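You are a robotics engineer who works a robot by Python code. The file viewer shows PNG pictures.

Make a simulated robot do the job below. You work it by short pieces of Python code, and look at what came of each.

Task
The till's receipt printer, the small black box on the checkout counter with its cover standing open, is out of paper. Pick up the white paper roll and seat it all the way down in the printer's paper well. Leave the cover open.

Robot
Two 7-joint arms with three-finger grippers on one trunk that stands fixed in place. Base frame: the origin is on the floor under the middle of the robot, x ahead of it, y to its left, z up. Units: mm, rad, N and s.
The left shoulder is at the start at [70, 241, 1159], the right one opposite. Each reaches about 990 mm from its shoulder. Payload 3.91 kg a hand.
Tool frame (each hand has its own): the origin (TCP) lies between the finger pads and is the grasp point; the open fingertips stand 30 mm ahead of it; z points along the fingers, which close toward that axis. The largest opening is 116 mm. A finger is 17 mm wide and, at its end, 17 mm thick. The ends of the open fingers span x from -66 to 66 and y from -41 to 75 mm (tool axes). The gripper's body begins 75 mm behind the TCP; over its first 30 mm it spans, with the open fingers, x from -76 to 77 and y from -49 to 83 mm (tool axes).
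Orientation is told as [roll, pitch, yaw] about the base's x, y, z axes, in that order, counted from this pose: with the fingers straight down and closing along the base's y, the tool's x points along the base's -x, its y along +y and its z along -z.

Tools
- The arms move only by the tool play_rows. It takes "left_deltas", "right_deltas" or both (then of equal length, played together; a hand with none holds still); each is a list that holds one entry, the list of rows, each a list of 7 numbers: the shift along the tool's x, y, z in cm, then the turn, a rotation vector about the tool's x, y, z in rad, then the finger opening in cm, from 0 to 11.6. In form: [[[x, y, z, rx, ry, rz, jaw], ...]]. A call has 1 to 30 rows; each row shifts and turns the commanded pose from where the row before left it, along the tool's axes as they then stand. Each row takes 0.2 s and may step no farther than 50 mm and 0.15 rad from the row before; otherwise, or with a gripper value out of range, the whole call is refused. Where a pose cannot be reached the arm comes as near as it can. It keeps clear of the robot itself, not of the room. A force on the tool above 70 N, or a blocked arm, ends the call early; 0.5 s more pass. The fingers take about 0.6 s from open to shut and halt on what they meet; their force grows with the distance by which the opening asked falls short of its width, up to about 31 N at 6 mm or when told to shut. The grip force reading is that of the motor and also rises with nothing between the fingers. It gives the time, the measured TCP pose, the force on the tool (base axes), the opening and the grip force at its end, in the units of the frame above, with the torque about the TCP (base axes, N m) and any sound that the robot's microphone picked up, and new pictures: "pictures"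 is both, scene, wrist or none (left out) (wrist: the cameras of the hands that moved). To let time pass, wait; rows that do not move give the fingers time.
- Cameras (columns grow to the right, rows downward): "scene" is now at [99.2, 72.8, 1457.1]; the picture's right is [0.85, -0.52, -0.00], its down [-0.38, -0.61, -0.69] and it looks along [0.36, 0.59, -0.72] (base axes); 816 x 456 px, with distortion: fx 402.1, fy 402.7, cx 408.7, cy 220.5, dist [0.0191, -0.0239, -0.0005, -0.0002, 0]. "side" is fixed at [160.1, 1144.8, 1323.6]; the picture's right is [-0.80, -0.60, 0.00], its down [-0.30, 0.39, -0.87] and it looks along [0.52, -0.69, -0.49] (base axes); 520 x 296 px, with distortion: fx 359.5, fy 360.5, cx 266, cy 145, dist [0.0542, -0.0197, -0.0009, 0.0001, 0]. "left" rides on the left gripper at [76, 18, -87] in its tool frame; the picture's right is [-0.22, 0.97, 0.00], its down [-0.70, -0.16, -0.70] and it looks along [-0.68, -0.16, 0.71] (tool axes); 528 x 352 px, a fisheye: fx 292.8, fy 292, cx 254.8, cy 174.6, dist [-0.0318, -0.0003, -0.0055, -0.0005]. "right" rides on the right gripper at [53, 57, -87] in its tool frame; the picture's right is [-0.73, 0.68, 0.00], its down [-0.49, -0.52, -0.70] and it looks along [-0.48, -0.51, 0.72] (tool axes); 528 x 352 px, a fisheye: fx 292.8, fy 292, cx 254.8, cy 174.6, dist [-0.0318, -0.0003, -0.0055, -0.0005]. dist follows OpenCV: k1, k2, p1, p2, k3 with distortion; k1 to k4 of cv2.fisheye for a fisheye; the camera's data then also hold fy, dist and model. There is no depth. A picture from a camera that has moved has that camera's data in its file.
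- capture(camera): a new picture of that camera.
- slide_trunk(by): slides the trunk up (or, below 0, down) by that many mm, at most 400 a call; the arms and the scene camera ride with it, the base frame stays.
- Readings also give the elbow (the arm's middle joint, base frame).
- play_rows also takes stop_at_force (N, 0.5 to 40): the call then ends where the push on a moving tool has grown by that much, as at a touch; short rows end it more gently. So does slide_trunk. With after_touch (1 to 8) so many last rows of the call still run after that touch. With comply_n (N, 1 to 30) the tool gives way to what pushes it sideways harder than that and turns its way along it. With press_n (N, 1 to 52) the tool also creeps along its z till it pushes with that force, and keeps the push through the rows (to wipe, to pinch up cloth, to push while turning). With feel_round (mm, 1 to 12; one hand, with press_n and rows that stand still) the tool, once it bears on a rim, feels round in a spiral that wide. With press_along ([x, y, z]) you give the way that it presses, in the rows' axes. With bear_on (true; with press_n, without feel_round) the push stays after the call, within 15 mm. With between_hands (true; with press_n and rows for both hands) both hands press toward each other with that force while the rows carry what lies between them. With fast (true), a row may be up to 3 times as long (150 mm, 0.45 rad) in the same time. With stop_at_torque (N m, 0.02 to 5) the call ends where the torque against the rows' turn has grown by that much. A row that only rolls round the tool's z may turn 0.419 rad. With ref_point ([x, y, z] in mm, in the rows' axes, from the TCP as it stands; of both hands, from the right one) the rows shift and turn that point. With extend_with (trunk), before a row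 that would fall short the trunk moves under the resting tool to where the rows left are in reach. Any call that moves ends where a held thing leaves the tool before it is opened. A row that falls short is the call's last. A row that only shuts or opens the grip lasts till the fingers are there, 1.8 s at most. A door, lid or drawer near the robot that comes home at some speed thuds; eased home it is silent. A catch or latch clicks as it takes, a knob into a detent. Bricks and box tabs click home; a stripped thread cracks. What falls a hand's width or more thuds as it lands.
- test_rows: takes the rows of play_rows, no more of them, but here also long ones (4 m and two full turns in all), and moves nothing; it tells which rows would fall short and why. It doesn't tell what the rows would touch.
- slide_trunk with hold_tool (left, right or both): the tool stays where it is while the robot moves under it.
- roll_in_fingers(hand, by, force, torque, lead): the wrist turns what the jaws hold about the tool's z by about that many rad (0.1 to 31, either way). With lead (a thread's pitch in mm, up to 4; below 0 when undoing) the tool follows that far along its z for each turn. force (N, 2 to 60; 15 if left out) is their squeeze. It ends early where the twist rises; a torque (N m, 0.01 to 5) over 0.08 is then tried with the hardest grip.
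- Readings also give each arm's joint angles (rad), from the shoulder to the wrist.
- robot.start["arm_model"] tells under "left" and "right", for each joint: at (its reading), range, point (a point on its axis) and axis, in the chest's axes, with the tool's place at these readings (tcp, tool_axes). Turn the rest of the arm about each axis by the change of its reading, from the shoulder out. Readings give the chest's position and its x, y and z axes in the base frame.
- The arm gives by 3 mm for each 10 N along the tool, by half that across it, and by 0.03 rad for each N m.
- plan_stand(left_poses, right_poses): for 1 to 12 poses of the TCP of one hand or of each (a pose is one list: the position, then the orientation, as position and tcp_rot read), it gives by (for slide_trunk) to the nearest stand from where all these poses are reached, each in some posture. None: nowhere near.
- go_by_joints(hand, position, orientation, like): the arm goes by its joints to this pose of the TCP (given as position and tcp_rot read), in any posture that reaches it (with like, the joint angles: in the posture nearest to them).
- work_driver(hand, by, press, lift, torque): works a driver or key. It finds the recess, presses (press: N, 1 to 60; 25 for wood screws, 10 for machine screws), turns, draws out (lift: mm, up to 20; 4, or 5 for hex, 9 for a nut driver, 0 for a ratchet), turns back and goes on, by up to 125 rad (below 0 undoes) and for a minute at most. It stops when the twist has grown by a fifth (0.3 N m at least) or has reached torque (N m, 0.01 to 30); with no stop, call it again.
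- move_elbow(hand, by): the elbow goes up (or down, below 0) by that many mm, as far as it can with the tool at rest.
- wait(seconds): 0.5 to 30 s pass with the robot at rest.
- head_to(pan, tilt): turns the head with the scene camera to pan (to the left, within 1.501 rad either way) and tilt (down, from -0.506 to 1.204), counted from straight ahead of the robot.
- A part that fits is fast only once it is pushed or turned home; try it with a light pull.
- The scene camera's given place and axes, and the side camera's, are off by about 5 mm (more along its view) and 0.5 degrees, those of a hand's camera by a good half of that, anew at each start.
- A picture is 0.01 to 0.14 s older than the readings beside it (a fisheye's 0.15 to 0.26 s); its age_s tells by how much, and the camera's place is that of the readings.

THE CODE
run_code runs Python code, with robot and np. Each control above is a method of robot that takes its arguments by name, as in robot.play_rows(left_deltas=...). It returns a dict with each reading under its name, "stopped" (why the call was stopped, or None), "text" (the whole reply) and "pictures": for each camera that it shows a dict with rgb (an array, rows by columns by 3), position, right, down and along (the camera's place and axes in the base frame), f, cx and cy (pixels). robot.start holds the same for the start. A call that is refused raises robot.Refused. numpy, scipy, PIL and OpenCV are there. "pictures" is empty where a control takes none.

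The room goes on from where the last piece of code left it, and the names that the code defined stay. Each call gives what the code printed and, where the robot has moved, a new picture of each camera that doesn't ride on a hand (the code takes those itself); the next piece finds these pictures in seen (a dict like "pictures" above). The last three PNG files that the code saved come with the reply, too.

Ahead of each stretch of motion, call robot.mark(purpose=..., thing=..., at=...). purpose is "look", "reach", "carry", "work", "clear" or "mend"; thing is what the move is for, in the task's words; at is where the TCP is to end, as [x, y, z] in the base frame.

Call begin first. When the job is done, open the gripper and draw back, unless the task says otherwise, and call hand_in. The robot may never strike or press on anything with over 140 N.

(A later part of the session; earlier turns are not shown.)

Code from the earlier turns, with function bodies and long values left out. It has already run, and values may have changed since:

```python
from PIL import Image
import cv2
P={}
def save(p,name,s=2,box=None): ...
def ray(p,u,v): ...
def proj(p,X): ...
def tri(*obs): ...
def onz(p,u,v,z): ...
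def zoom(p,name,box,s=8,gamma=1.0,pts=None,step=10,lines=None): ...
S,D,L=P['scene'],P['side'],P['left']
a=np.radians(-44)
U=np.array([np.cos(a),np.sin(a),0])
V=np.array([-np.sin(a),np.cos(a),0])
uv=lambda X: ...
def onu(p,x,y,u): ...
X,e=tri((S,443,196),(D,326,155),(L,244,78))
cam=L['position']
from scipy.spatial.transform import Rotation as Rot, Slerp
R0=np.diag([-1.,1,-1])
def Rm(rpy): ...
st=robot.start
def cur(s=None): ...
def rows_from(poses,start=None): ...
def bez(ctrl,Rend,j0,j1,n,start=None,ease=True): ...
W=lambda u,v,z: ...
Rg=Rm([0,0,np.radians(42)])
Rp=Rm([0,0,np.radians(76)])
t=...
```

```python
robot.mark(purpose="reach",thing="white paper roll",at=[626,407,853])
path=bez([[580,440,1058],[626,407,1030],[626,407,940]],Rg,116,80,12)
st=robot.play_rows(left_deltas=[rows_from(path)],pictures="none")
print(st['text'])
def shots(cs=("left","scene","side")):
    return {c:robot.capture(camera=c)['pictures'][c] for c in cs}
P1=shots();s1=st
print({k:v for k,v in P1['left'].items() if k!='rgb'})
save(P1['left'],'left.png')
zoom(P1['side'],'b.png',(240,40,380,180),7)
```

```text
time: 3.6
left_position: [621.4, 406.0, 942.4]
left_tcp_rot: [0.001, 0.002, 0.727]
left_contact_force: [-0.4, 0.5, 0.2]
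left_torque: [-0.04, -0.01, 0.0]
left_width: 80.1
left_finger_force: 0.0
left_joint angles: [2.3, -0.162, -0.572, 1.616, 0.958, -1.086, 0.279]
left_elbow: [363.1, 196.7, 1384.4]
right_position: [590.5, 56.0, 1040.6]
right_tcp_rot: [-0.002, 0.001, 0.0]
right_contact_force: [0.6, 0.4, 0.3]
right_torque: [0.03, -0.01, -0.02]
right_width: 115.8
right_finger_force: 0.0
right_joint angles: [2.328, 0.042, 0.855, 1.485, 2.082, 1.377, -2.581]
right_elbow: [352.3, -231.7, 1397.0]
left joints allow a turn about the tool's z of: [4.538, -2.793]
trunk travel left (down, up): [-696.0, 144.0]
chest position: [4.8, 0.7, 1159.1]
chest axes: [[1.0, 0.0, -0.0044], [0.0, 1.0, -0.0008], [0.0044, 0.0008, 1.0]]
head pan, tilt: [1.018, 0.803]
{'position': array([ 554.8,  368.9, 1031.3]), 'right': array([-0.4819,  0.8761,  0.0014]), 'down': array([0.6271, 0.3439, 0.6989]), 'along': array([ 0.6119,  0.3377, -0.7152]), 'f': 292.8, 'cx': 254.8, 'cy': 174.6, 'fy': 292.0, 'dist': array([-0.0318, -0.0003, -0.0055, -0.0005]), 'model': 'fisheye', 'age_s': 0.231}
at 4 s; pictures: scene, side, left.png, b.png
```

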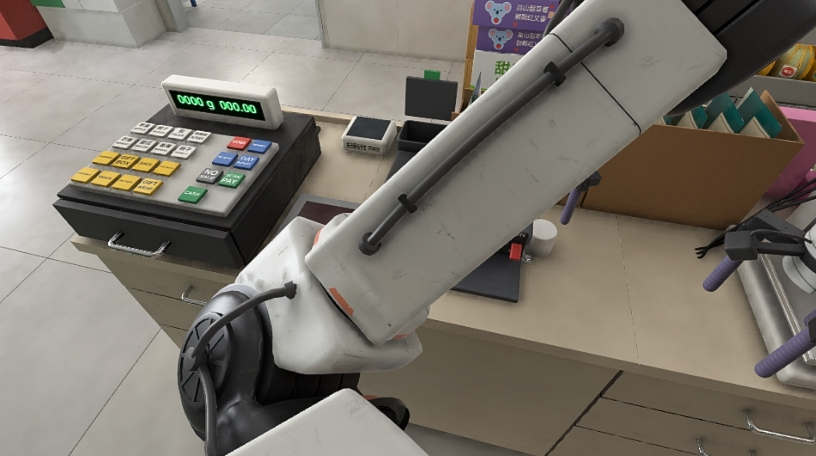

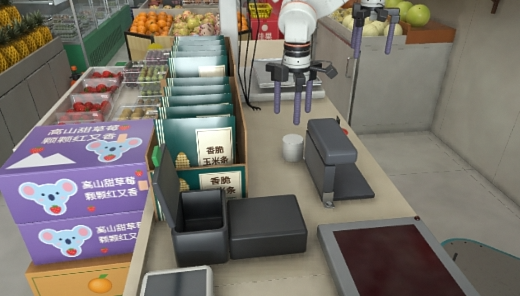

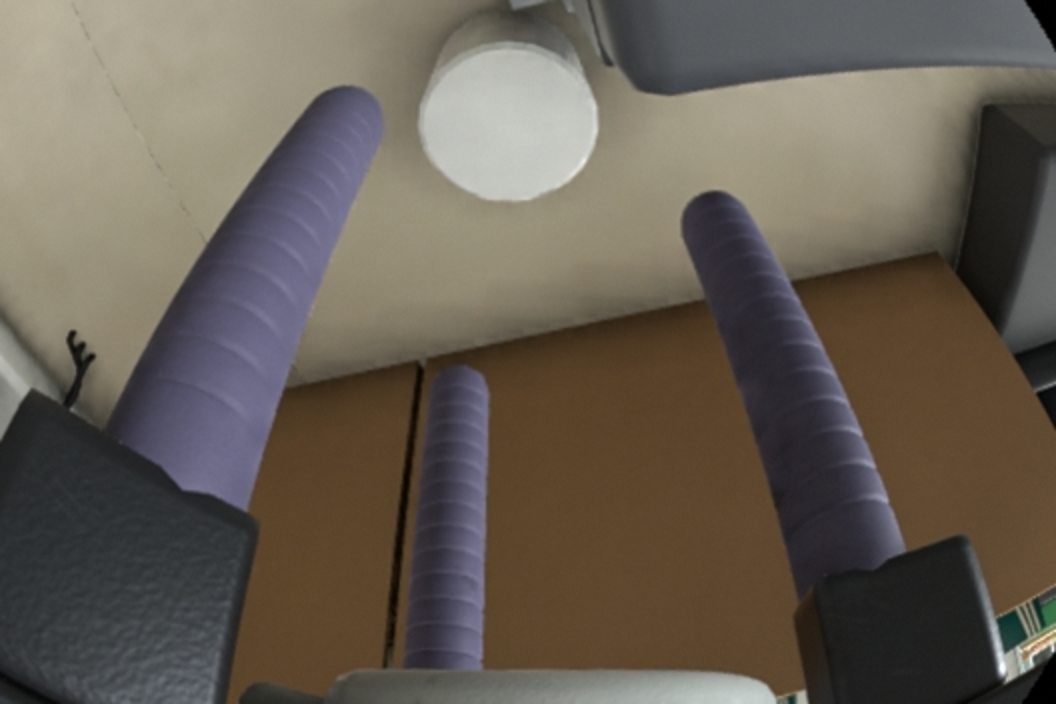

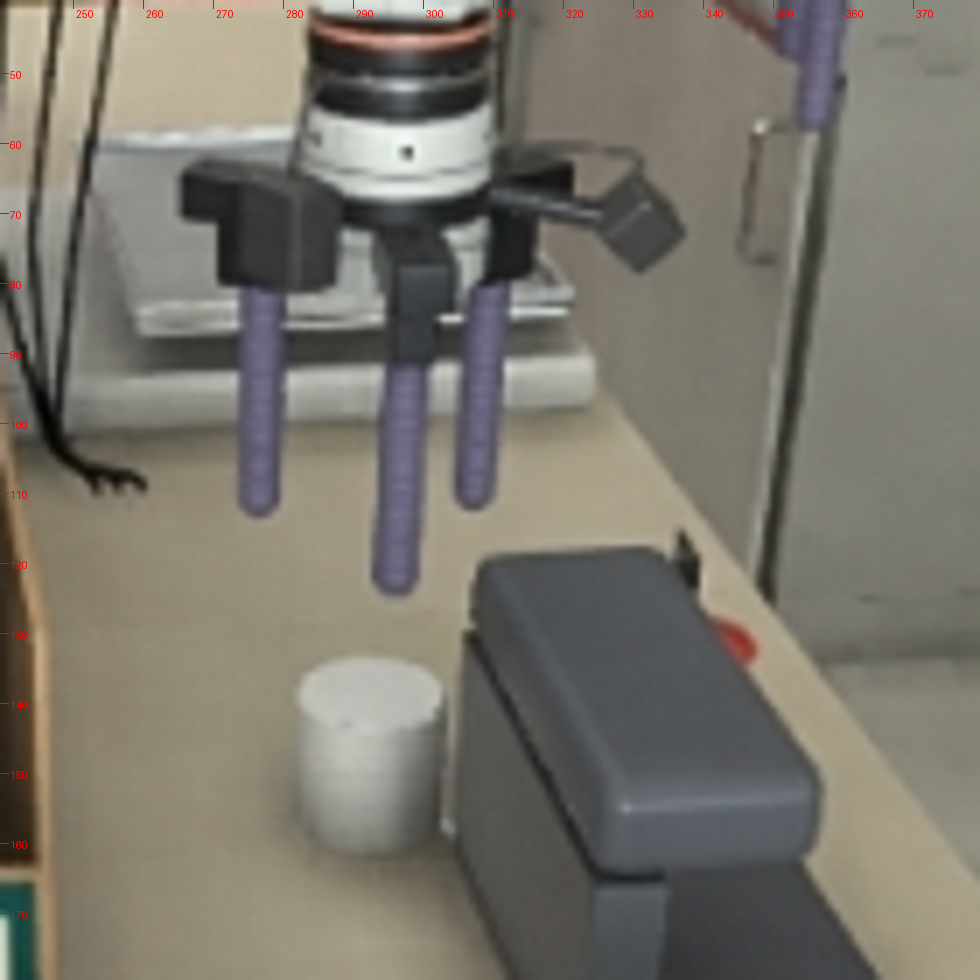

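```python
L1,S1,D1=P1['left'],P1['scene'],P1['side']
def circ(c,r,n=48,R=np.eye(3)):
    t=np.linspace(0,2*np.pi,n);return np.array(c)+(R@np.stack([r*np.cos(t),r*np.sin(t),0*t])).T
def finger_lines(p,s,w=None):
    q,R=cur(s);r=(w or s['left_width'])/2+8.5;out=[]
    for ang in (90,-30,210):
        e=np.array([np.cos(np.radians(ang)),np.sin(np.radians(ang)),0])*r
        a=q+R@(e+[0,0,21.5]);b=q+R@(e+[0,0,-57])
        d=a-p['position'];d/=np.linalg.norm(d);n=np.cross(d,R[:,2]);n/=np.linalg.norm(n);m=np.cross(n,d)
        if m@R[:,2]<0:m=-m
        pts=[b+(a-b)*t+8.5*n for t in np.linspace(0,1,10)]+[a+8.5*(np.cos(t)*n+np.sin(t)*m) for t in np.linspace(0,np.pi,12)]+[a+(b-a)*t-8.5*n for t in np.linspace(0,1,10)]
        out.append(proj(p,pts))
    return out
edge=[(209.5,61),(299,59),(255,100.5),(254,20.5),(222,87),(288,86),(222,33),(286,33)]
from scipy.optimize import least_squares
for z in (843,848,853):
    X=np.array([onz(L1,*e,z) for e in edge])
    f=least_squares(lambda c:np.hypot(X[:,0]-c[0],X[:,1]-c[1])-c[2],[626,407,28]);print(z,f.x.round(1))
print(tri((S,542.5,229),(D,292.5,138.5),(L1,254.3,62)), tri((L,195,180),(L1,254.3,62)))
zoom(L1,'a.png',(0,0,528,352),2,lines=finger_lines(L1,s1)+[proj(L1,circ([626,407,848],28.5)),proj(L1,circ([626,407,791],28.5))],step=50)
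zoom(D1,'b.png',(260,70,330,170),10,lines=finger_lines(D1,s1)+[proj(D1,circ([626,407,848],28.5)),proj(D1,circ([626,407,791],28.5))])
zoom(S1,'c.png',(380,55,490,175),9,0.6)
```

```text
843 [622.2 405.9  30.5]
848 [620.4 404.9  29.7]
853 [618.7 403.9  28.9]
(array([624.3, 406.1, 848.1]), [1.2, 3.1, 4.0]) (array([623.9, 406.9, 839.3]), [0.7, 0.7])
at 4 s; pictures: a.png, b.png, c.png
```

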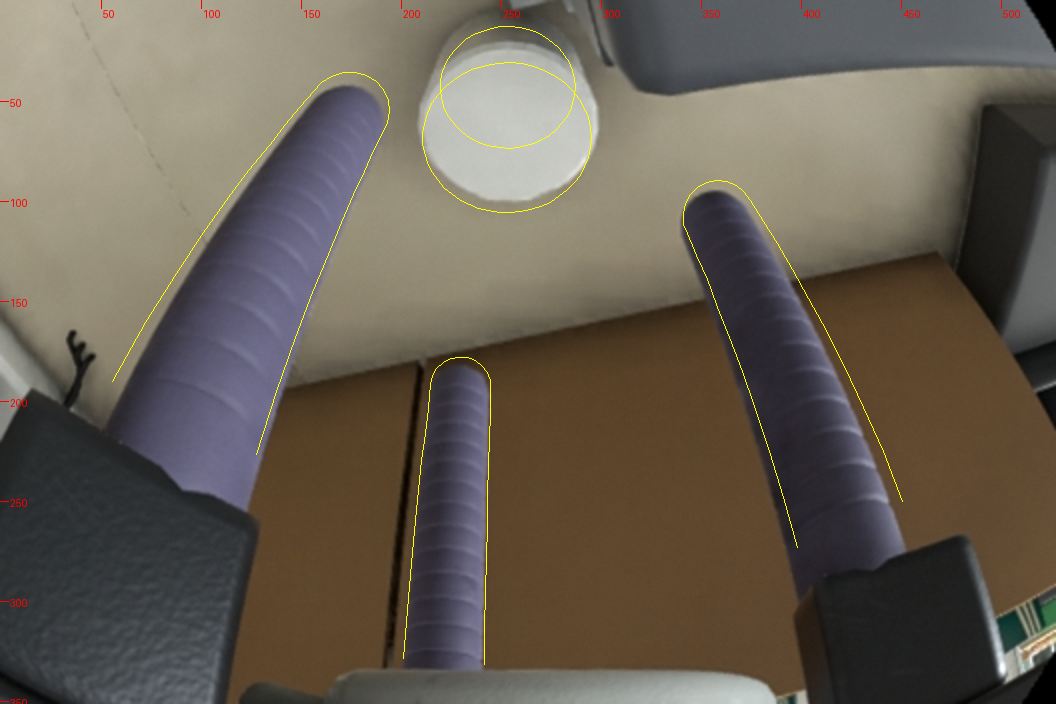

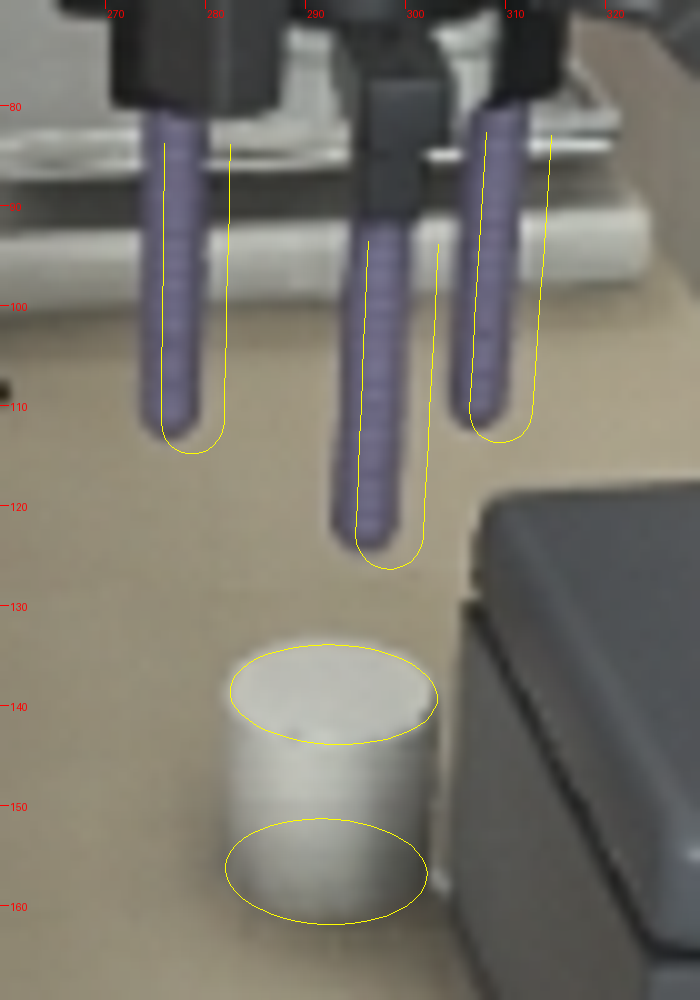

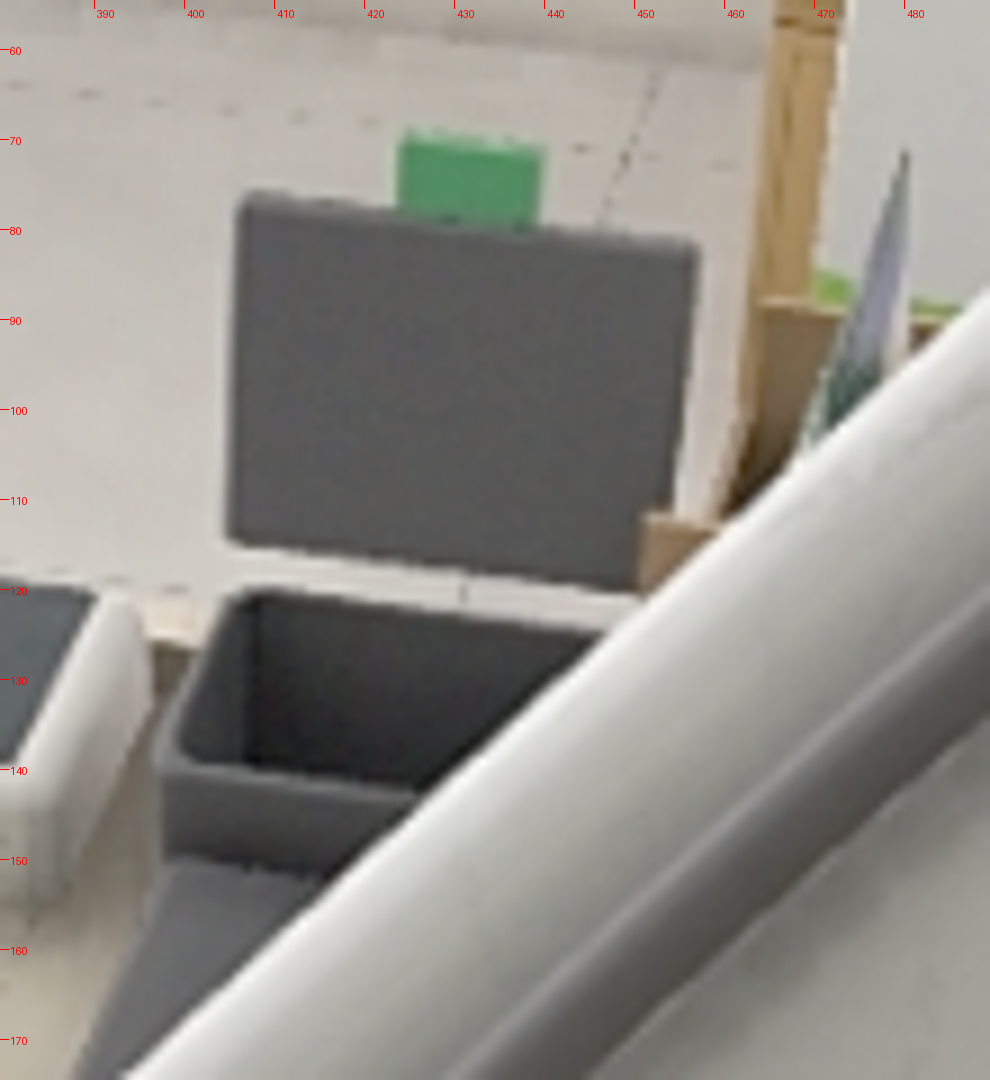

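```python
from scipy.ndimage import map_coordinates, gaussian_filter
def corr(p,x):
    M=np.stack([p['right'],p['down'],p['along']],1);u_,_,vt=np.linalg.svd(M);M=u_@vt
    M2=M@Rot.from_rotvec(x[3:6]).as_matrix();q=dict(p)
    q['position']=p['position']+M@x[:3];q['right'],q['down'],q['along']=M2.T;return q
def rays(p,pts):
    K=np.array([[p['f'],0,p['cx']],[0,p['fy'],p['cy']],[0,0,1.]]);pt=np.array(pts,float).reshape(-1,1,2)
    n=(cv2.fisheye.undistortPoints(pt,K,np.array(p['dist'],float)) if p['model']=='fisheye' else cv2.undistortPoints(pt,K,np.array(p['dist'],float)))[:,0]
    d=n[:,:1]*p['right']+n[:,1:]*p['down']+p['along'];return d/np.linalg.norm(d,axis=1)[:,None]
def fdist(p,s,pts,g=(8.5,21.5,0)):
    q,R=cur(s);d=rays(p,pts)@R;o=R.T@(p['position']-q);r=s['left_width']/2+g[0]+g[2];out=[];zs=[]
    for ang in (90,-30,210):
        e=np.array([np.cos(np.radians(ang)),np.sin(np.radians(ang))])*r
        t=((e-o[:2])@d[:,:2].T)/(d[:,:2]**2).sum(1);z=np.minimum(o[2]+t*d[:,2],g[1])
        X=np.c_[np.tile(e,(len(z),1)),z]-o
        out.append(np.linalg.norm(np.cross(X,d),axis=1)-g[0]);zs.append(z)
    out=np.array(out);i=out.argmin(0);return out.min(0),np.array(zs)[i,np.arange(len(i))]
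def fedges(p,s,tol):
    a=p['rgb'].astype(float);f=gaussian_filter((a[...,2]-a[...,1])/(a.sum(2)/3+20),0.6)
    k=4;F=cv2.resize(f,None,fx=k,fy=k,interpolation=cv2.INTER_CUBIC)
    cs,_=cv2.findContours((F>0.055).astype(np.uint8),cv2.RETR_EXTERNAL,cv2.CHAIN_APPROX_NONE)
    pts=np.concatenate([c[:,0] for c in cs if len(c)>150])[::4];pts=(pts+.5)/k-.5
    dd,z=fdist(p,s,pts);return pts[(abs(dd)<tol)&(z>-40)]
FE=[('left',L,robot.start,fedges(L,robot.start,4)),('left',L1,s1,fedges(L1,s1,4)),('side',D,robot.start,fedges(D,robot.start,9)),('side',D1,s1,fedges(D1,s1,10)),('scene',S,robot.start,fedges(S,robot.start,9)),('scene',S1,s1,fedges(S1,s1,9))]
print([len(f[3]) for f in FE])
zoom(L1,'a.png',(0,0,528,352),2,pts=FE[1][3][::4],step=50)
zoom(D1,'b.png',(260,70,330,170),10,pts=FE[3][3])
zoom(S1,'c.png',(540,160,620,240),10,pts=FE[5][3])
```

```text
[759, 725, 171, 131, 144, 53]
at 4 s; pictures: a.png, b.png, c.png
```

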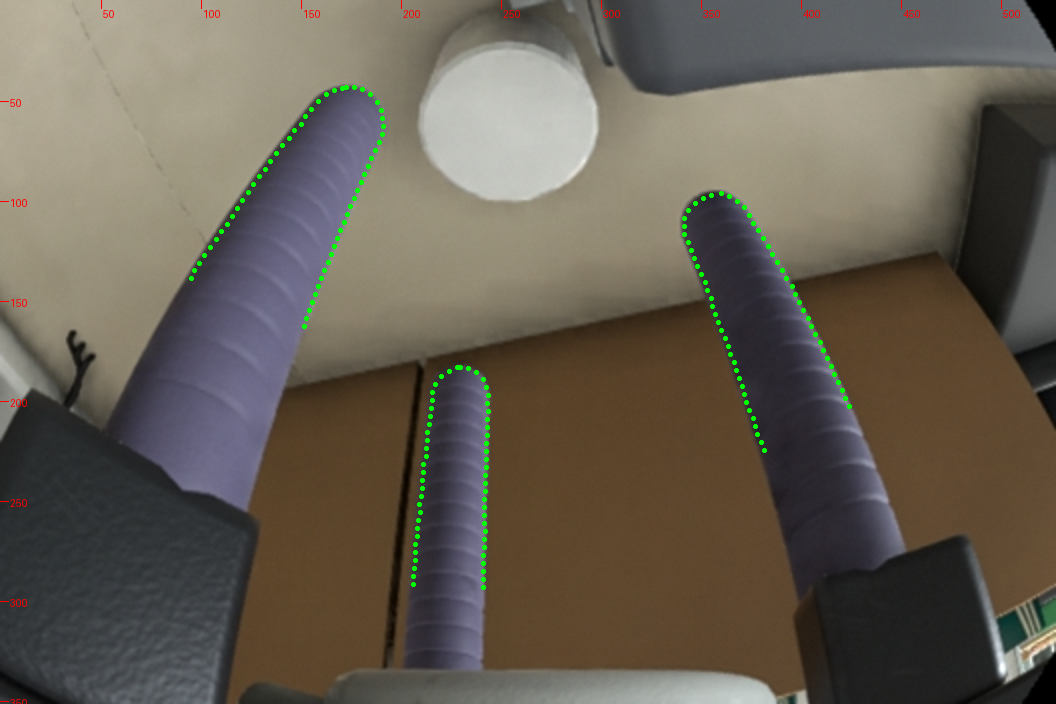

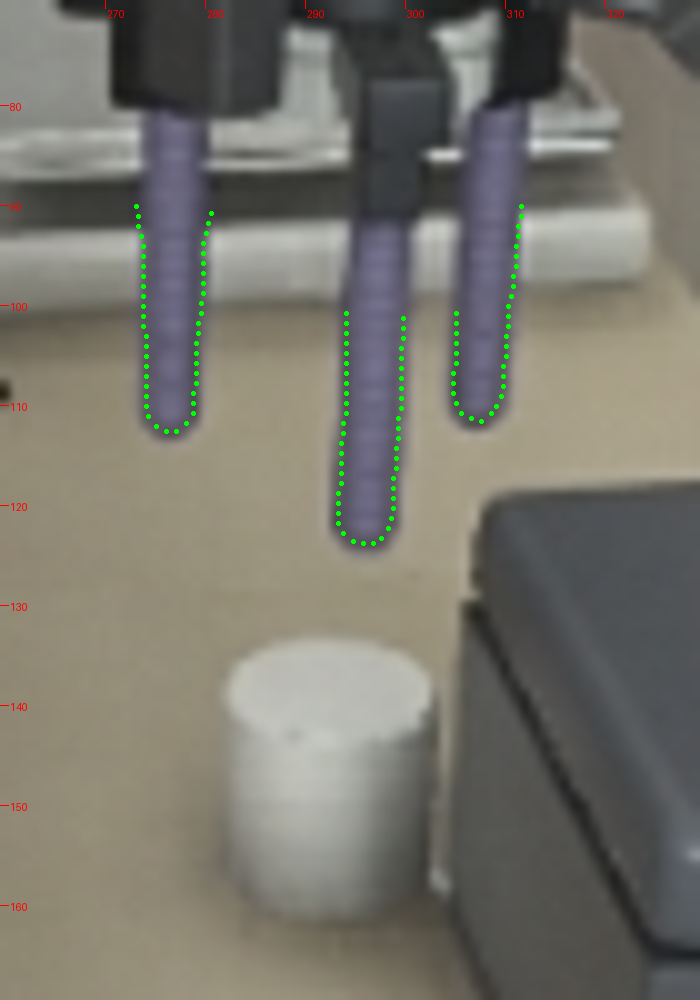

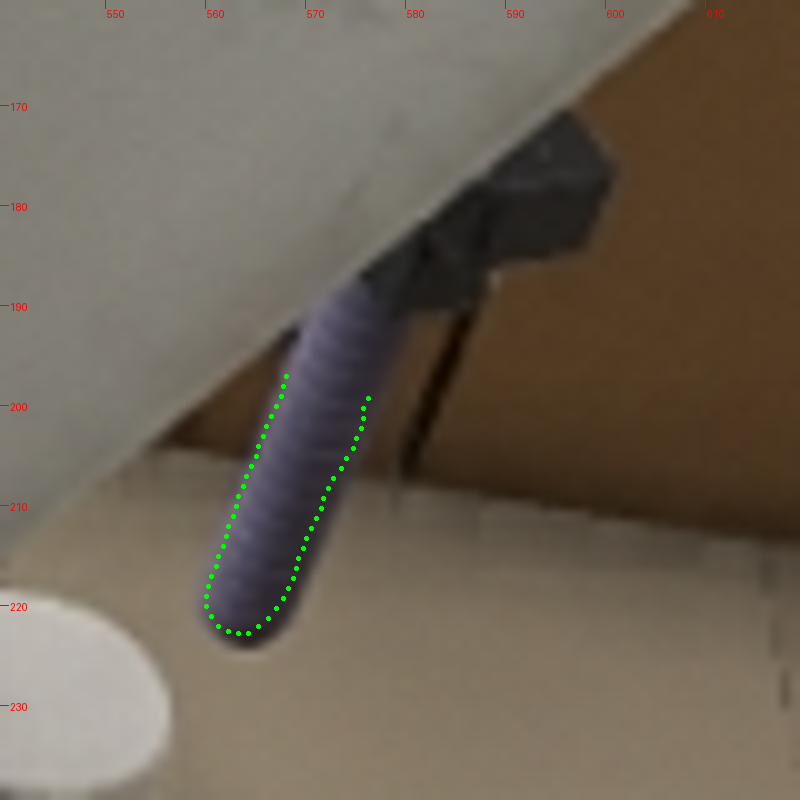

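```python
TIES=[
 [('scene',S,431,240.5),('side',D,328,203.5),('left',L,247,26)],
 [('scene',S,542.5,229),('side',D,292.3,138.5),('left',L,195,180),('left',L1,254.3,62)],
 [('scene',S,451.5,111.5),('side',D,246,130),('left',L,418.5,212)],
 [('scene',S,445.5,186),('left',L,360,96),('left',L1,469,126)],
 [('scene',S,580.3,207),('left',L,244.3,216),('left',L1,210.5,180)],
 [('scene',S,427,283),('side',D,375,195)],
 [('scene',S1,404.6,115),('left',L,502,122),('side',D,175,226)],
]
CI={'left':0,'side':6,'scene':12}
def resid(x):
    r=[];g=(8.5+x[18],21.5+x[19],x[20])
    for c,p,s,pts in FE:
        q=corr(p,x[CI[c]:CI[c]+6]);d,_=fdist(q,s,pts,g)
        b={'left':0.1,'side':1.0,'scene':1.0}[c]
        r+=list((d+b)/({'left':0.3,'side':1.0,'scene':1.0}[c])*np.sqrt((30 if c=='left' else 8)/len(d)))
    for T in TIES:
        ob=[(corr(p,x[CI[c]:CI[c]+6]),u,v) for c,p,u,v in T]
        A=np.zeros((3,3));b=np.zeros(3)
        for p,u,v in ob:
            o,d=ray(p,u,v);M=(np.eye(3)-np.outer(d,d))*(4 if p['model']=='fisheye' else 1);A+=M;b+=M@o
        X=np.linalg.solve(A,b)
        for p,u,v in ob:r+=list((proj(p,X)[0]-[u,v])/0.8)
    for c,(a_,b_) in dict(left=(2.5,.005),side=(5,.009),scene=(5,.009)).items():
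        r+=list(x[CI[c]:CI[c]+3]/a_)+list(x[CI[c]+3:CI[c]+6]/b_)
    r+=[x[18]/.3,x[19]/.5,x[20]/.3]
    return np.array(r)
xs=np.r_[np.tile([1,1,1,.003,.003,.003],3),1,1,1]
fit=least_squares(lambda y:resid(y*xs),np.zeros(21)+1e-3,loss='soft_l1',diff_step=None);X0=fit.x*xs
np.set_printoptions(suppress=True,linewidth=160)
print(X0.round(4),fit.cost)
C=lambda c,p:corr(p,X0[CI[c]:CI[c]+6])
for T in TIES:
    X,e=tri(*[(C(c,p),u,v) for c,p,u,v in T]);print(X,uv(X),e)
for z in (843,848,853):
    X=np.array([onz(C('left',L1),*e,z) for e in edge])
    f=least_squares(lambda c:np.hypot(X[:,0]-c[0],X[:,1]-c[1])-c[2],[626,407,28]);print(z,f.x.round(1))
```

```text
[ 0.0714 -1.1982 10.3546 -0.0066 -0.0003 -0.0002 17.5161 -8.5239 35.6607 -0.0117 -0.0085 -0.0094 -5.9828 -8.9048  7.1098 -0.0161  0.0037 -0.0103 -1.0564
 -0.1114 -3.8333] 362.8388742750554
[436.  532.7 801.1] [-56.4 686.1 801.1] [2.9, 2.7, 1.5]
[622.3 408.2 846.3] [164.1 725.9 846.3] [0.1, 3.0, 3.5, 2.5]
[ 558.1  662.6 1000.9] [ -58.8  864.3 1000.9] [2.1, 1.0, 1.2]
[567.3 666.3 789.1] [-54.8 873.4 789.1] [0.7, 2.0, 2.0]
[790.9 441.4 792.5] [262.3 866.9 792.5] [1.4, 2.4, 1.1]
[366.9 443.  804.7] [-43.8 573.5 804.7] [1.7, 1.7]
[556.8 844.9 897.5] [-186.4  994.6  897.5] [1.3, 0.8, 1.0]
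843 [626.1 408.   29.3]
848 [624.3 407.   28.4]
853 [622.5 406.   27.7]
at 4 s; pictures: none, as the robot has not moved
```

```python
print(robot.start['left_position'],robot.start['left_width'],s1['left_position'])
for c,p,s,pts in FE:
    d,_=fdist(p,s,pts);d2,_=fdist(C(c,p),s,pts,(8.5+X0[18],21.5+X0[19],X0[20]));print(c,d.mean().round(2),d.std().round(2),d2.mean().round(2),d2.std().round(2))
def r2(x):
    r=[]
    for i,(c,p,s,pts) in enumerate(FE[:2]):
        d,_=fdist(corr(p,x[:6]*xs[:6]),s,pts,(8.5+x[6],21.5+x[7],x[8+i]));r+=list(d/.3*np.sqrt(30/len(d)))
    return np.r_[r,x[:3]/2.5,x[3:6]*.003/.005,x[7]/2]
f=least_squares(r2,np.zeros(10));print(f.x.round(2),f.cost)
zoom(L,'a.png',(0,0,528,352),2,pts=FE[0][3][::4],step=50,lines=finger_lines(L,robot.start))
```

```text
[420.1, 547.6, 1058.1] 116.0 [621.4, 406.0, 942.4]
left 0.04 1.29 0.32 0.65
left -0.96 1.2 -0.71 1.03
side -0.44 3.64 0.16 1.39
side -1.92 5.77 -0.38 2.13
scene -0.91 4.56 0.59 2.86
scene -2.3 2.0 -0.97 0.77
[ 0.42  1.53  9.24  0.57 -1.    0.35 -1.24 -3.8  -3.71 -4.62] 273.34290902975977
at 4 s; pictures: a.png
```

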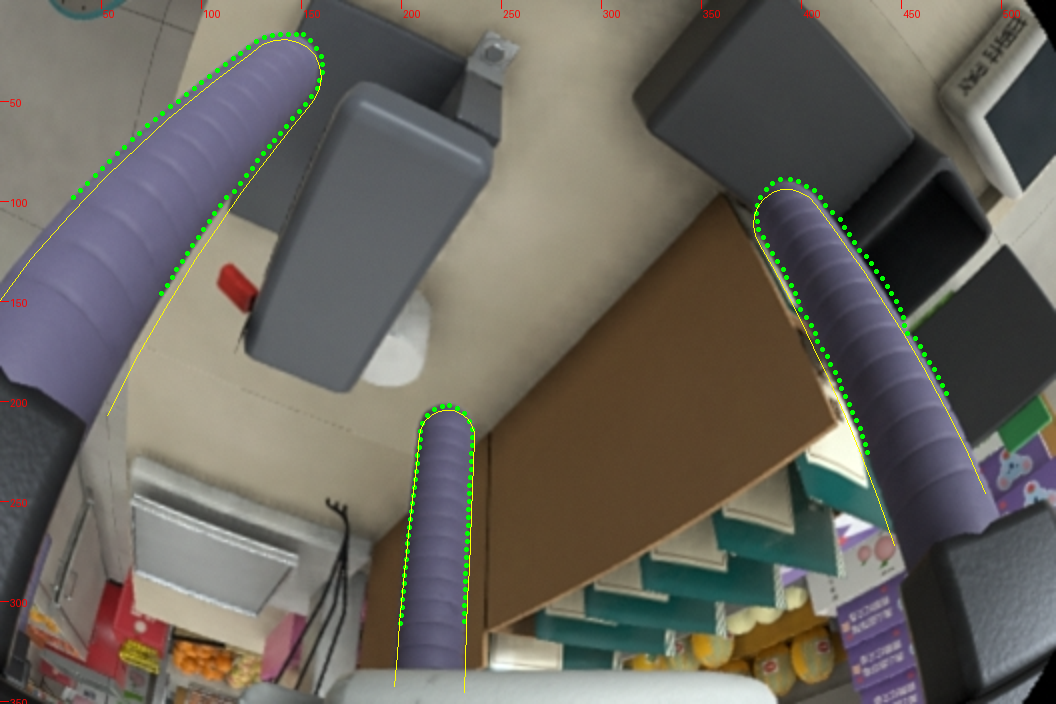

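```python
for i in range(3):
    r=robot.capture(camera='left');print(r.keys() if i==0 else '',r.get('left_position'),r['pictures']['left']['position'],r['pictures']['left']['along'])
print(r['text'])
for p,s in ((L,robot.start),(L1,s1)):
    q,R=cur(s);print((R.T@(p['position']-q)).round(1),(R.T@np.stack([p['right'],p['down'],p['along']],1)).T.round(4))
```

```text
dict_keys(['stopped', 'text', 'taken', 'pictures']) None [ 554.8  368.9 1031.3] [ 0.6119  0.3377 -0.7152]
 None [ 554.8  368.9 1031.3] [ 0.6119  0.3377 -0.7152]
 None [ 554.8  368.9 1031.3] [ 0.6119  0.3377 -0.7152]
taken
[ 77.8  18.1 -86.6] [[-0.2258  0.9742  0.0002]
 [-0.6963 -0.1612 -0.6994]
 [-0.6813 -0.1581  0.7147]]
[ 74.6  16.6 -88.7] [[-0.2222  0.9749 -0.0009]
 [-0.6957 -0.1591 -0.7005]
 [-0.6831 -0.1551  0.7137]]
at 4 s; pictures: none, as the robot has not moved
```

```python
CT=np.array([76,18,-87.]);CA=np.array([[-0.224,0.9745,0],[-0.696,-0.160,-0.700],[-0.6822,-0.1566,0.7142]]).T
u_,_,vt=np.linalg.svd(CA);CA=u_@vt
STN=[dict(s=robot.start,left=L,side=D,scene=S),dict(s=s1,**P1)]
def pose(i,x):
    q,R=cur(STN[i]['s']);q2=STN[i]['left']['position']-R@CT
    d=x[21+6*i:27+6*i]
    return (q+q2)/2+d[:3],Rot.from_rotvec(d[3:]*.003).as_matrix()@R
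def sdict(i,x):
    q,R=pose(i,x);return dict(left_position=q,left_tcp_rot=Rot.from_matrix(R@R0.T).as_euler('xyz'),left_width=STN[i]['s']['left_width'])
def cam(c,i,x):
    p=dict(STN[i][c])
    if c=='left':
        q,R=pose(i,x);p['position']=q+R@CT;p['right'],p['down'],p['along']=(R@CA).T
    return corr(p,x[CI[c]:CI[c]+6]*xs[:6])
FE2=[('left',0,FE[0][3]),('left',1,FE[1][3]),('side',0,FE[2][3]),('side',1,FE[3][3]),('scene',0,FE[4][3]),('scene',1,FE[5][3])]
TIES=[
 [('scene',0,431,240.5),('side',0,328,203.5),('left',0,247,26)],
 [('scene',0,542.5,229),('side',0,292.3,138.5),('left',0,195,180),('left',1,254.3,62)],
 [('scene',0,451.5,111.5),('side',0,246,130),('left',0,418.5,212)],
 [('scene',0,445.5,186),('left',0,360,96),('left',1,469,126)],
 [('scene',0,580.3,207),('left',0,244.3,216),('left',1,210.5,180)],
 [('scene',0,427,283),('side',0,375,195)],
 [('scene',1,404.6,115),('left',0,502,122),('side',0,175,226)],
]
def resid(x,verbose=False):
    r=[];g=(8.5+x[18],21.5+x[19],x[20]);cc={(c,i):cam(c,i,x) for i in range(len(STN)) for c in CI if c in STN[i]}
    for c,i,pts in FE2:
        d,_=fdist(cc[c,i],sdict(i,x),pts,g)
        if verbose:print(c,i,d.mean().round(2),d.std().round(2))
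        b={'left':0.1,'side':1.0,'scene':1.0}[c]
        r+=list((d+b)/({'left':0.3,'side':1.0,'scene':1.0}[c])*np.sqrt((30 if c=='left' else 8)/len(d)))
    for T in TIES:
        ob=[(cc[c,i],u,v) for c,i,u,v in T]
        A=np.zeros((3,3));b=np.zeros(3)
        for p,u,v in ob:
            o,d=ray(p,u,v);M=(np.eye(3)-np.outer(d,d))*(4 if p['model']=='fisheye' else 1);A+=M;b+=M@o
        X=np.linalg.solve(A,b)
        e=[(proj(p,X)[0]-[u,v]) for p,u,v in ob]
        if verbose:print(X.round(1),uv(X),np.linalg.norm(e,axis=1).round(1))
        r+=list(np.ravel(e)/0.8)
    for c,(a_,b_) in dict(left=(2.5,.005),side=(5,.009),scene=(5,.009)).items():
        r+=list(x[CI[c]:CI[c]+3]/a_)+list(x[CI[c]+3:CI[c]+6]*.003/b_)
    r+=[x[18]/.3,x[19]/.5,x[20]/.3]
    for i in range(len(STN)): r+=list(x[21+6*i:24+6*i]/1.0)+list(x[24+6*i:27+6*i]/.7)
    return np.array(r)
fit=least_squares(resid,np.zeros(33),loss='soft_l1');X0=fit.x;print(X0.round(2),fit.cost);_=resid(X0,True)
print(pose(0,X0)[0],pose(1,X0)[0])
for z in (843,848,853):
    X=np.array([onz(cam('left',1,X0),*e,z) for e in edge])
    f=least_squares(lambda c:np.hypot(X[:,0]-c[0],X[:,1]-c[1])-c[2],[626,407,28]);print(z,f.x.round(1))
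```

```text
[-0.35 -0.21  1.06 -0.15 -0.66  0.43  3.42 -2.92  2.22 -2.6   0.96 -3.1  -1.18  1.12 -1.95 -1.71 -1.62 -0.97 -0.39 -0.02 -0.23  0.56 -0.59 -0.11 -0.15 -0.34
 -0.51 -0.42  1.04  0.04 -0.04  0.05  0.13] 73.55652678771253
left 0 0.09 0.41
left 1 -0.3 0.17
side 0 -0.34 1.4
side 1 -1.02 0.77
scene 0 -0.12 1.42
scene 1 -1.25 0.45
[433.7 533.9 795.4] [-58.9 685.3 795.4] [0.5 0.6 0.3]
[621.4 406.8 843.9] [164.4 724.3 843.9] [0.2 0.6 1.  1.9]
[563.8 668.2 999.2] [-58.6 872.3 999.2] [0.3 0.3 0. ]
[562.2 666.  793. ] [-58.2 869.6 793. ] [0.3 0.4 0.4]
[788.8 439.4 792.7] [262.2 864.  792.7] [0.2 0.3 0.5]
[361.9 443.5 800. ] [-47.8 570.4 800. ] [0.5 0.4]
[562.8 860.4 891.9] [-192.8 1009.9  891.9] [0.4 0.2 0.4]
[ 419.76675685  547.05704388 1057.80334644] [621.9590934  406.99600433 943.30963136]
843 [621.1 406.   30.2]
848 [619.3 405.1  29.4]
853 [617.5 404.1  28.6]
at 4 s; pictures: none, as the robot has not moved
```

```python
cL1,cD,cS,cS1,cL=cam('left',1,X0),cam('side',0,X0),cam('scene',0,X0),cam('scene',1,X0),cam('left',0,X0)
def rr(u0,u1,v0,v1,z,n=12):
    c=[W(u0,v0,z),W(u1,v0,z),W(u1,v1,z),W(u0,v1,z),W(u0,v0,z)]
    return np.concatenate([np.linspace(c[i],c[i+1],n) for i in range(4)])
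RC=[619.7,405.3]
ims=[]
for p,b,s_ in ((cL1,(195,0,315,120),4),(cD,(272,128,312,168),12),(cS,(517,213,565,261),10),(cL,(165,138,225,198),8)):
    zoom(p,'t.png',b,s_,lines=[proj(p,circ(RC+[847],29.5)),proj(p,circ(RC+[793],29.5))]);ims.append(np.array(Image.open('t.png')))
Image.fromarray(np.vstack([np.hstack(ims[:2]),np.hstack(ims[2:])])).save('t.png')
print('fl',[uv(tri((cS1,397.5,138.5),(cD,226,228),(cL,472,80))[0])],'bl',uv(tri((cS1,405,120),(cD,172,233),(cL,495,117))[0]))
for n,q in dict(bf=(181.5,192),ff=(220,189.5),fn=(222.5,226.5),bn=(175,231)).items():
    X=onz(cD,*q,877);print(n,X,uv(X))
print('cover top',uv(tri((cS1,406,77),(cD,157,183))[0]),uv(tri((cS1,457,83),(cD,165,143))[0]))
Dav=dict(cD);Dav['rgb']=np.mean([robot.capture(camera='side')['pictures']['side']['rgb'] for _ in range(4)],0).astype(np.uint8)
zoom(Dav,'b.png',(160,180,240,250),14,0.6,step=5)
```

```text
fl [array([-191.4,  924. ,  875.6])] bl [-191.  1015.9  873.4]
bf [643.7 777.7 877. ] [ -77.2 1006.6  877. ]
ff [588.3 724.3 877. ] [-80.  929.7 877. ]
fn [510. 800. 877.] [-188.9  929.7  877. ]
bn [567.9 858.6 877. ] [-187.9 1012.1  877. ]
cover top [-192.  1027.8  984.9] [ -65.7 1025.8  985. ]
at 4 s; pictures: t.png, b.png
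```

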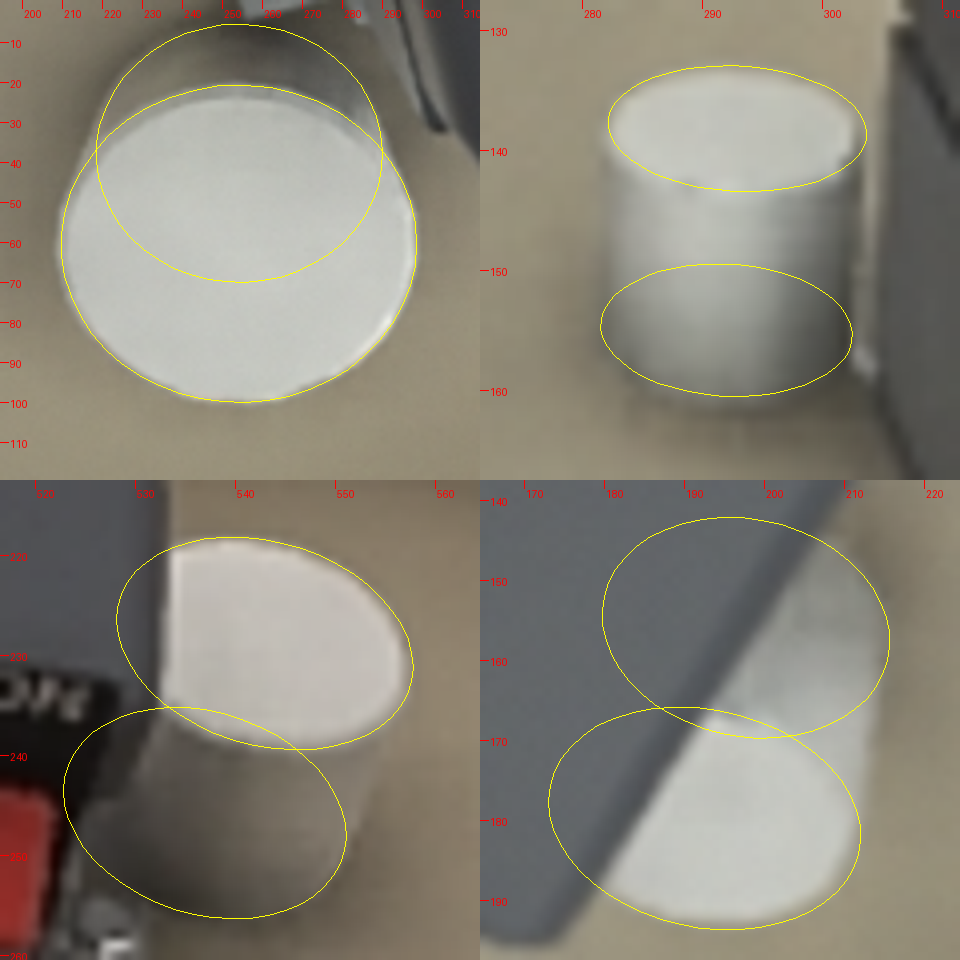

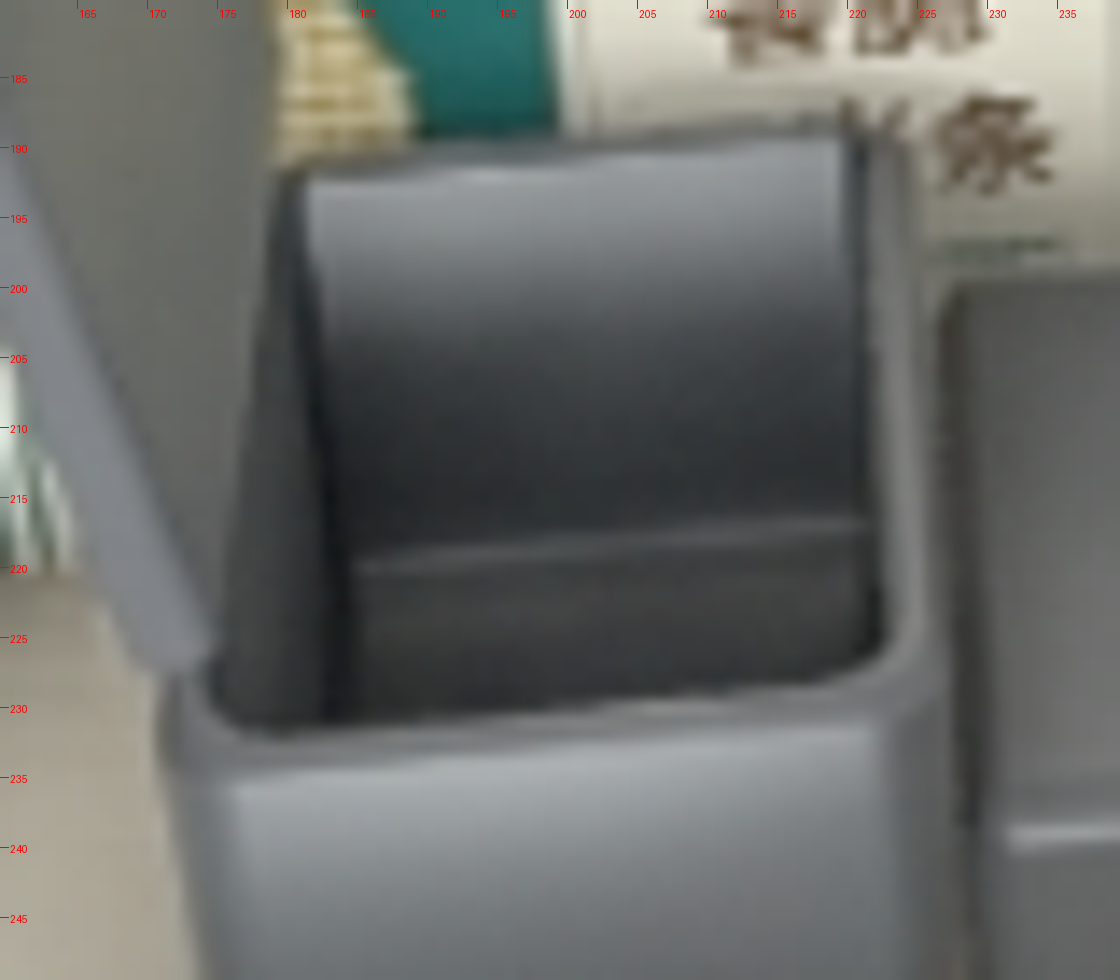

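```python
q,R=pose(1,X0)
robot.mark(purpose="reach",thing="white paper roll",at=[620,405.6,857])
path=bez([[620,405.6,900],[620,405.6,857]],Rm([0,0,0.727]),80,80,6,start=(q,R))
st=robot.play_rows(left_deltas=[rows_from(path,(q,R))],pictures="none")
print(st['text'][:330])
P2=shots();STN.append(dict(s=st,**P2));X0=np.r_[X0,np.zeros(6)]
c2=cam('left',2,X0);q,R=pose(2,X0);print(q)
zoom(c2,'a.png',(0,0,528,352),2,step=50,lines=[proj(c2,circ(q+R@[0,0,10],29)),proj(c2,circ(q+R@[0,0,65],29))])
zoom(P2['side'],'b.png',(250,70,350,170),10)
```

```text
time: 5.1
left_position: [621.8, 407.1, 855.3]
left_tcp_rot: [0.002, 0.004, 0.727]
left_contact_force: [0.1, 0.3, 0.3]
left_torque: [-0.03, 0.01, 0.0]
left_width: 80.1
left_finger_force: 0.1
left_joint angles: [2.157, -0.124, -0.529, 1.602, 0.981, -0.925, 0.187]
left_elbow: [392.6, 210.5, 1341.9]
right_position: [590.7, 56.2, 10
[621.28607989 407.03055961 855.28043556]
at 5 s; pictures: scene, side, a.png, b.png
```

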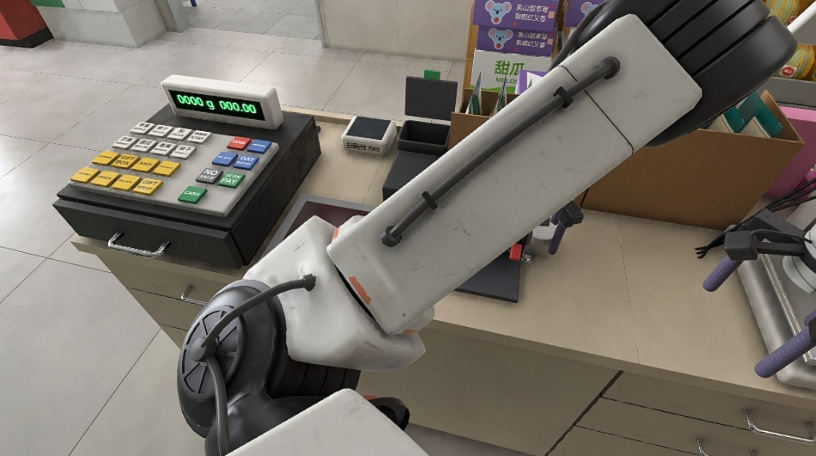

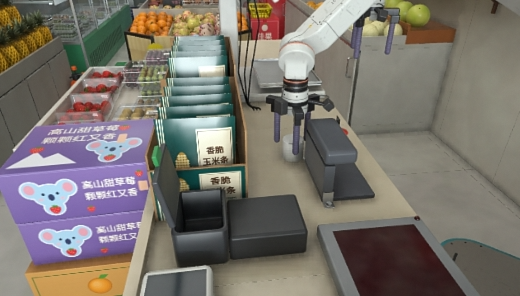

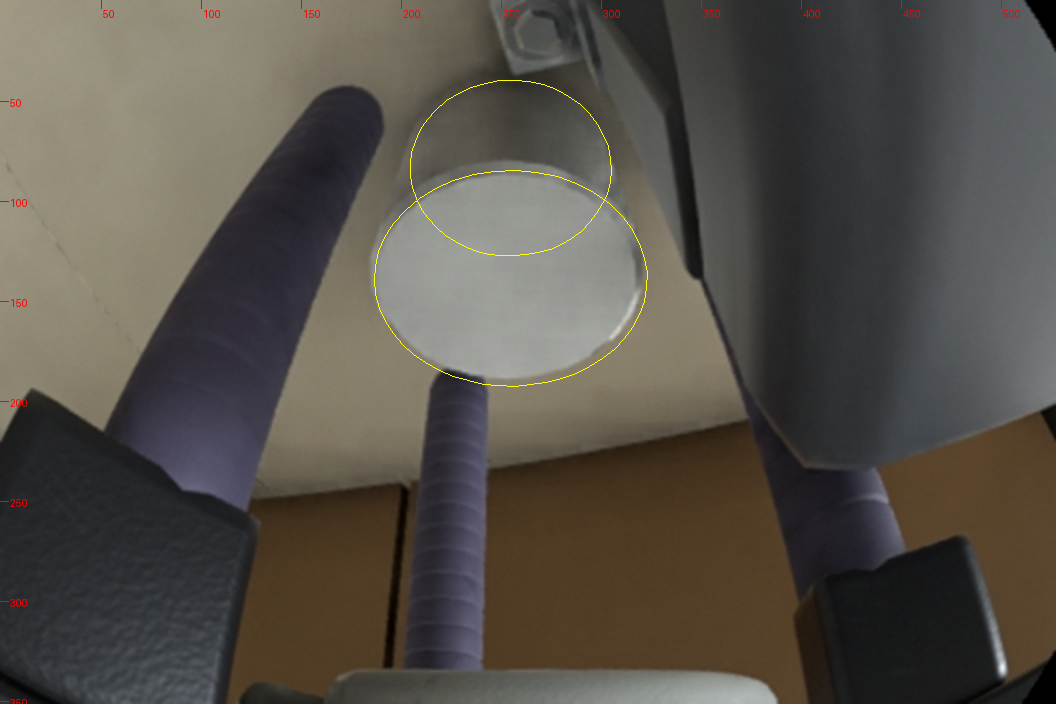

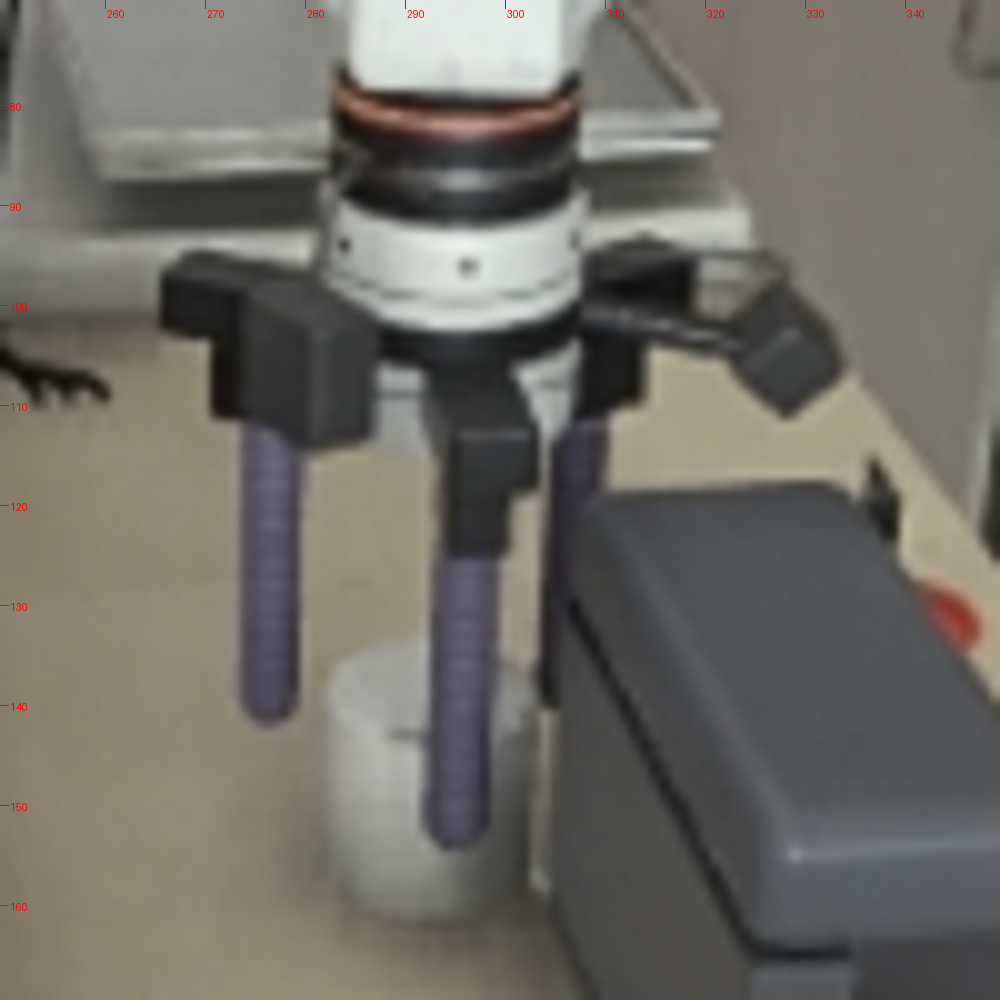

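```python
robot.mark(purpose="reach",thing="white paper roll",at=[619.5,405.3,855.3])
st=robot.play_rows(left_deltas=[[[0.13,-0.02,0,0,0,0,7.0],[0.09,-0.02,0,0,0,0,6.3],[0,0,0,0,0,0,4.8]]],pictures="none")
print(st['text'][:330])
P3=shots();STN.append(dict(s=st,**P3));X0=np.r_[X0,np.zeros(6)]
c3=cam('left',3,X0);q,R=pose(3,X0);print(q)
zoom(c3,'a.png',(0,0,528,352),2,step=50,lines=[proj(c3,circ(q+R@[0,0,10],29)),proj(c3,circ(q+R@[0,0,65],29))])
zoom(P3['side'],'b.png',(250,70,350,170),10,0.7)
```

```text
time: 6.2
left_position: [621.9, 404.6, 856.0]
left_tcp_rot: [-0.002, -0.003, 0.728]
left_contact_force: [2.3, 0.9, 0.1]
left_torque: [0.02, -0.06, 0.02]
left_width: 58.2
left_finger_force: 30.6
left_joint angles: [2.166, -0.126, -0.525, 1.614, 0.983, -0.909, 0.176]
left_elbow: [389.7, 210.9, 1341.5]
right_position: [590.6, 56.3
[620.66078098 404.63755159 856.38228249]
at 6 s; pictures: scene, side, a.png, b.png
```

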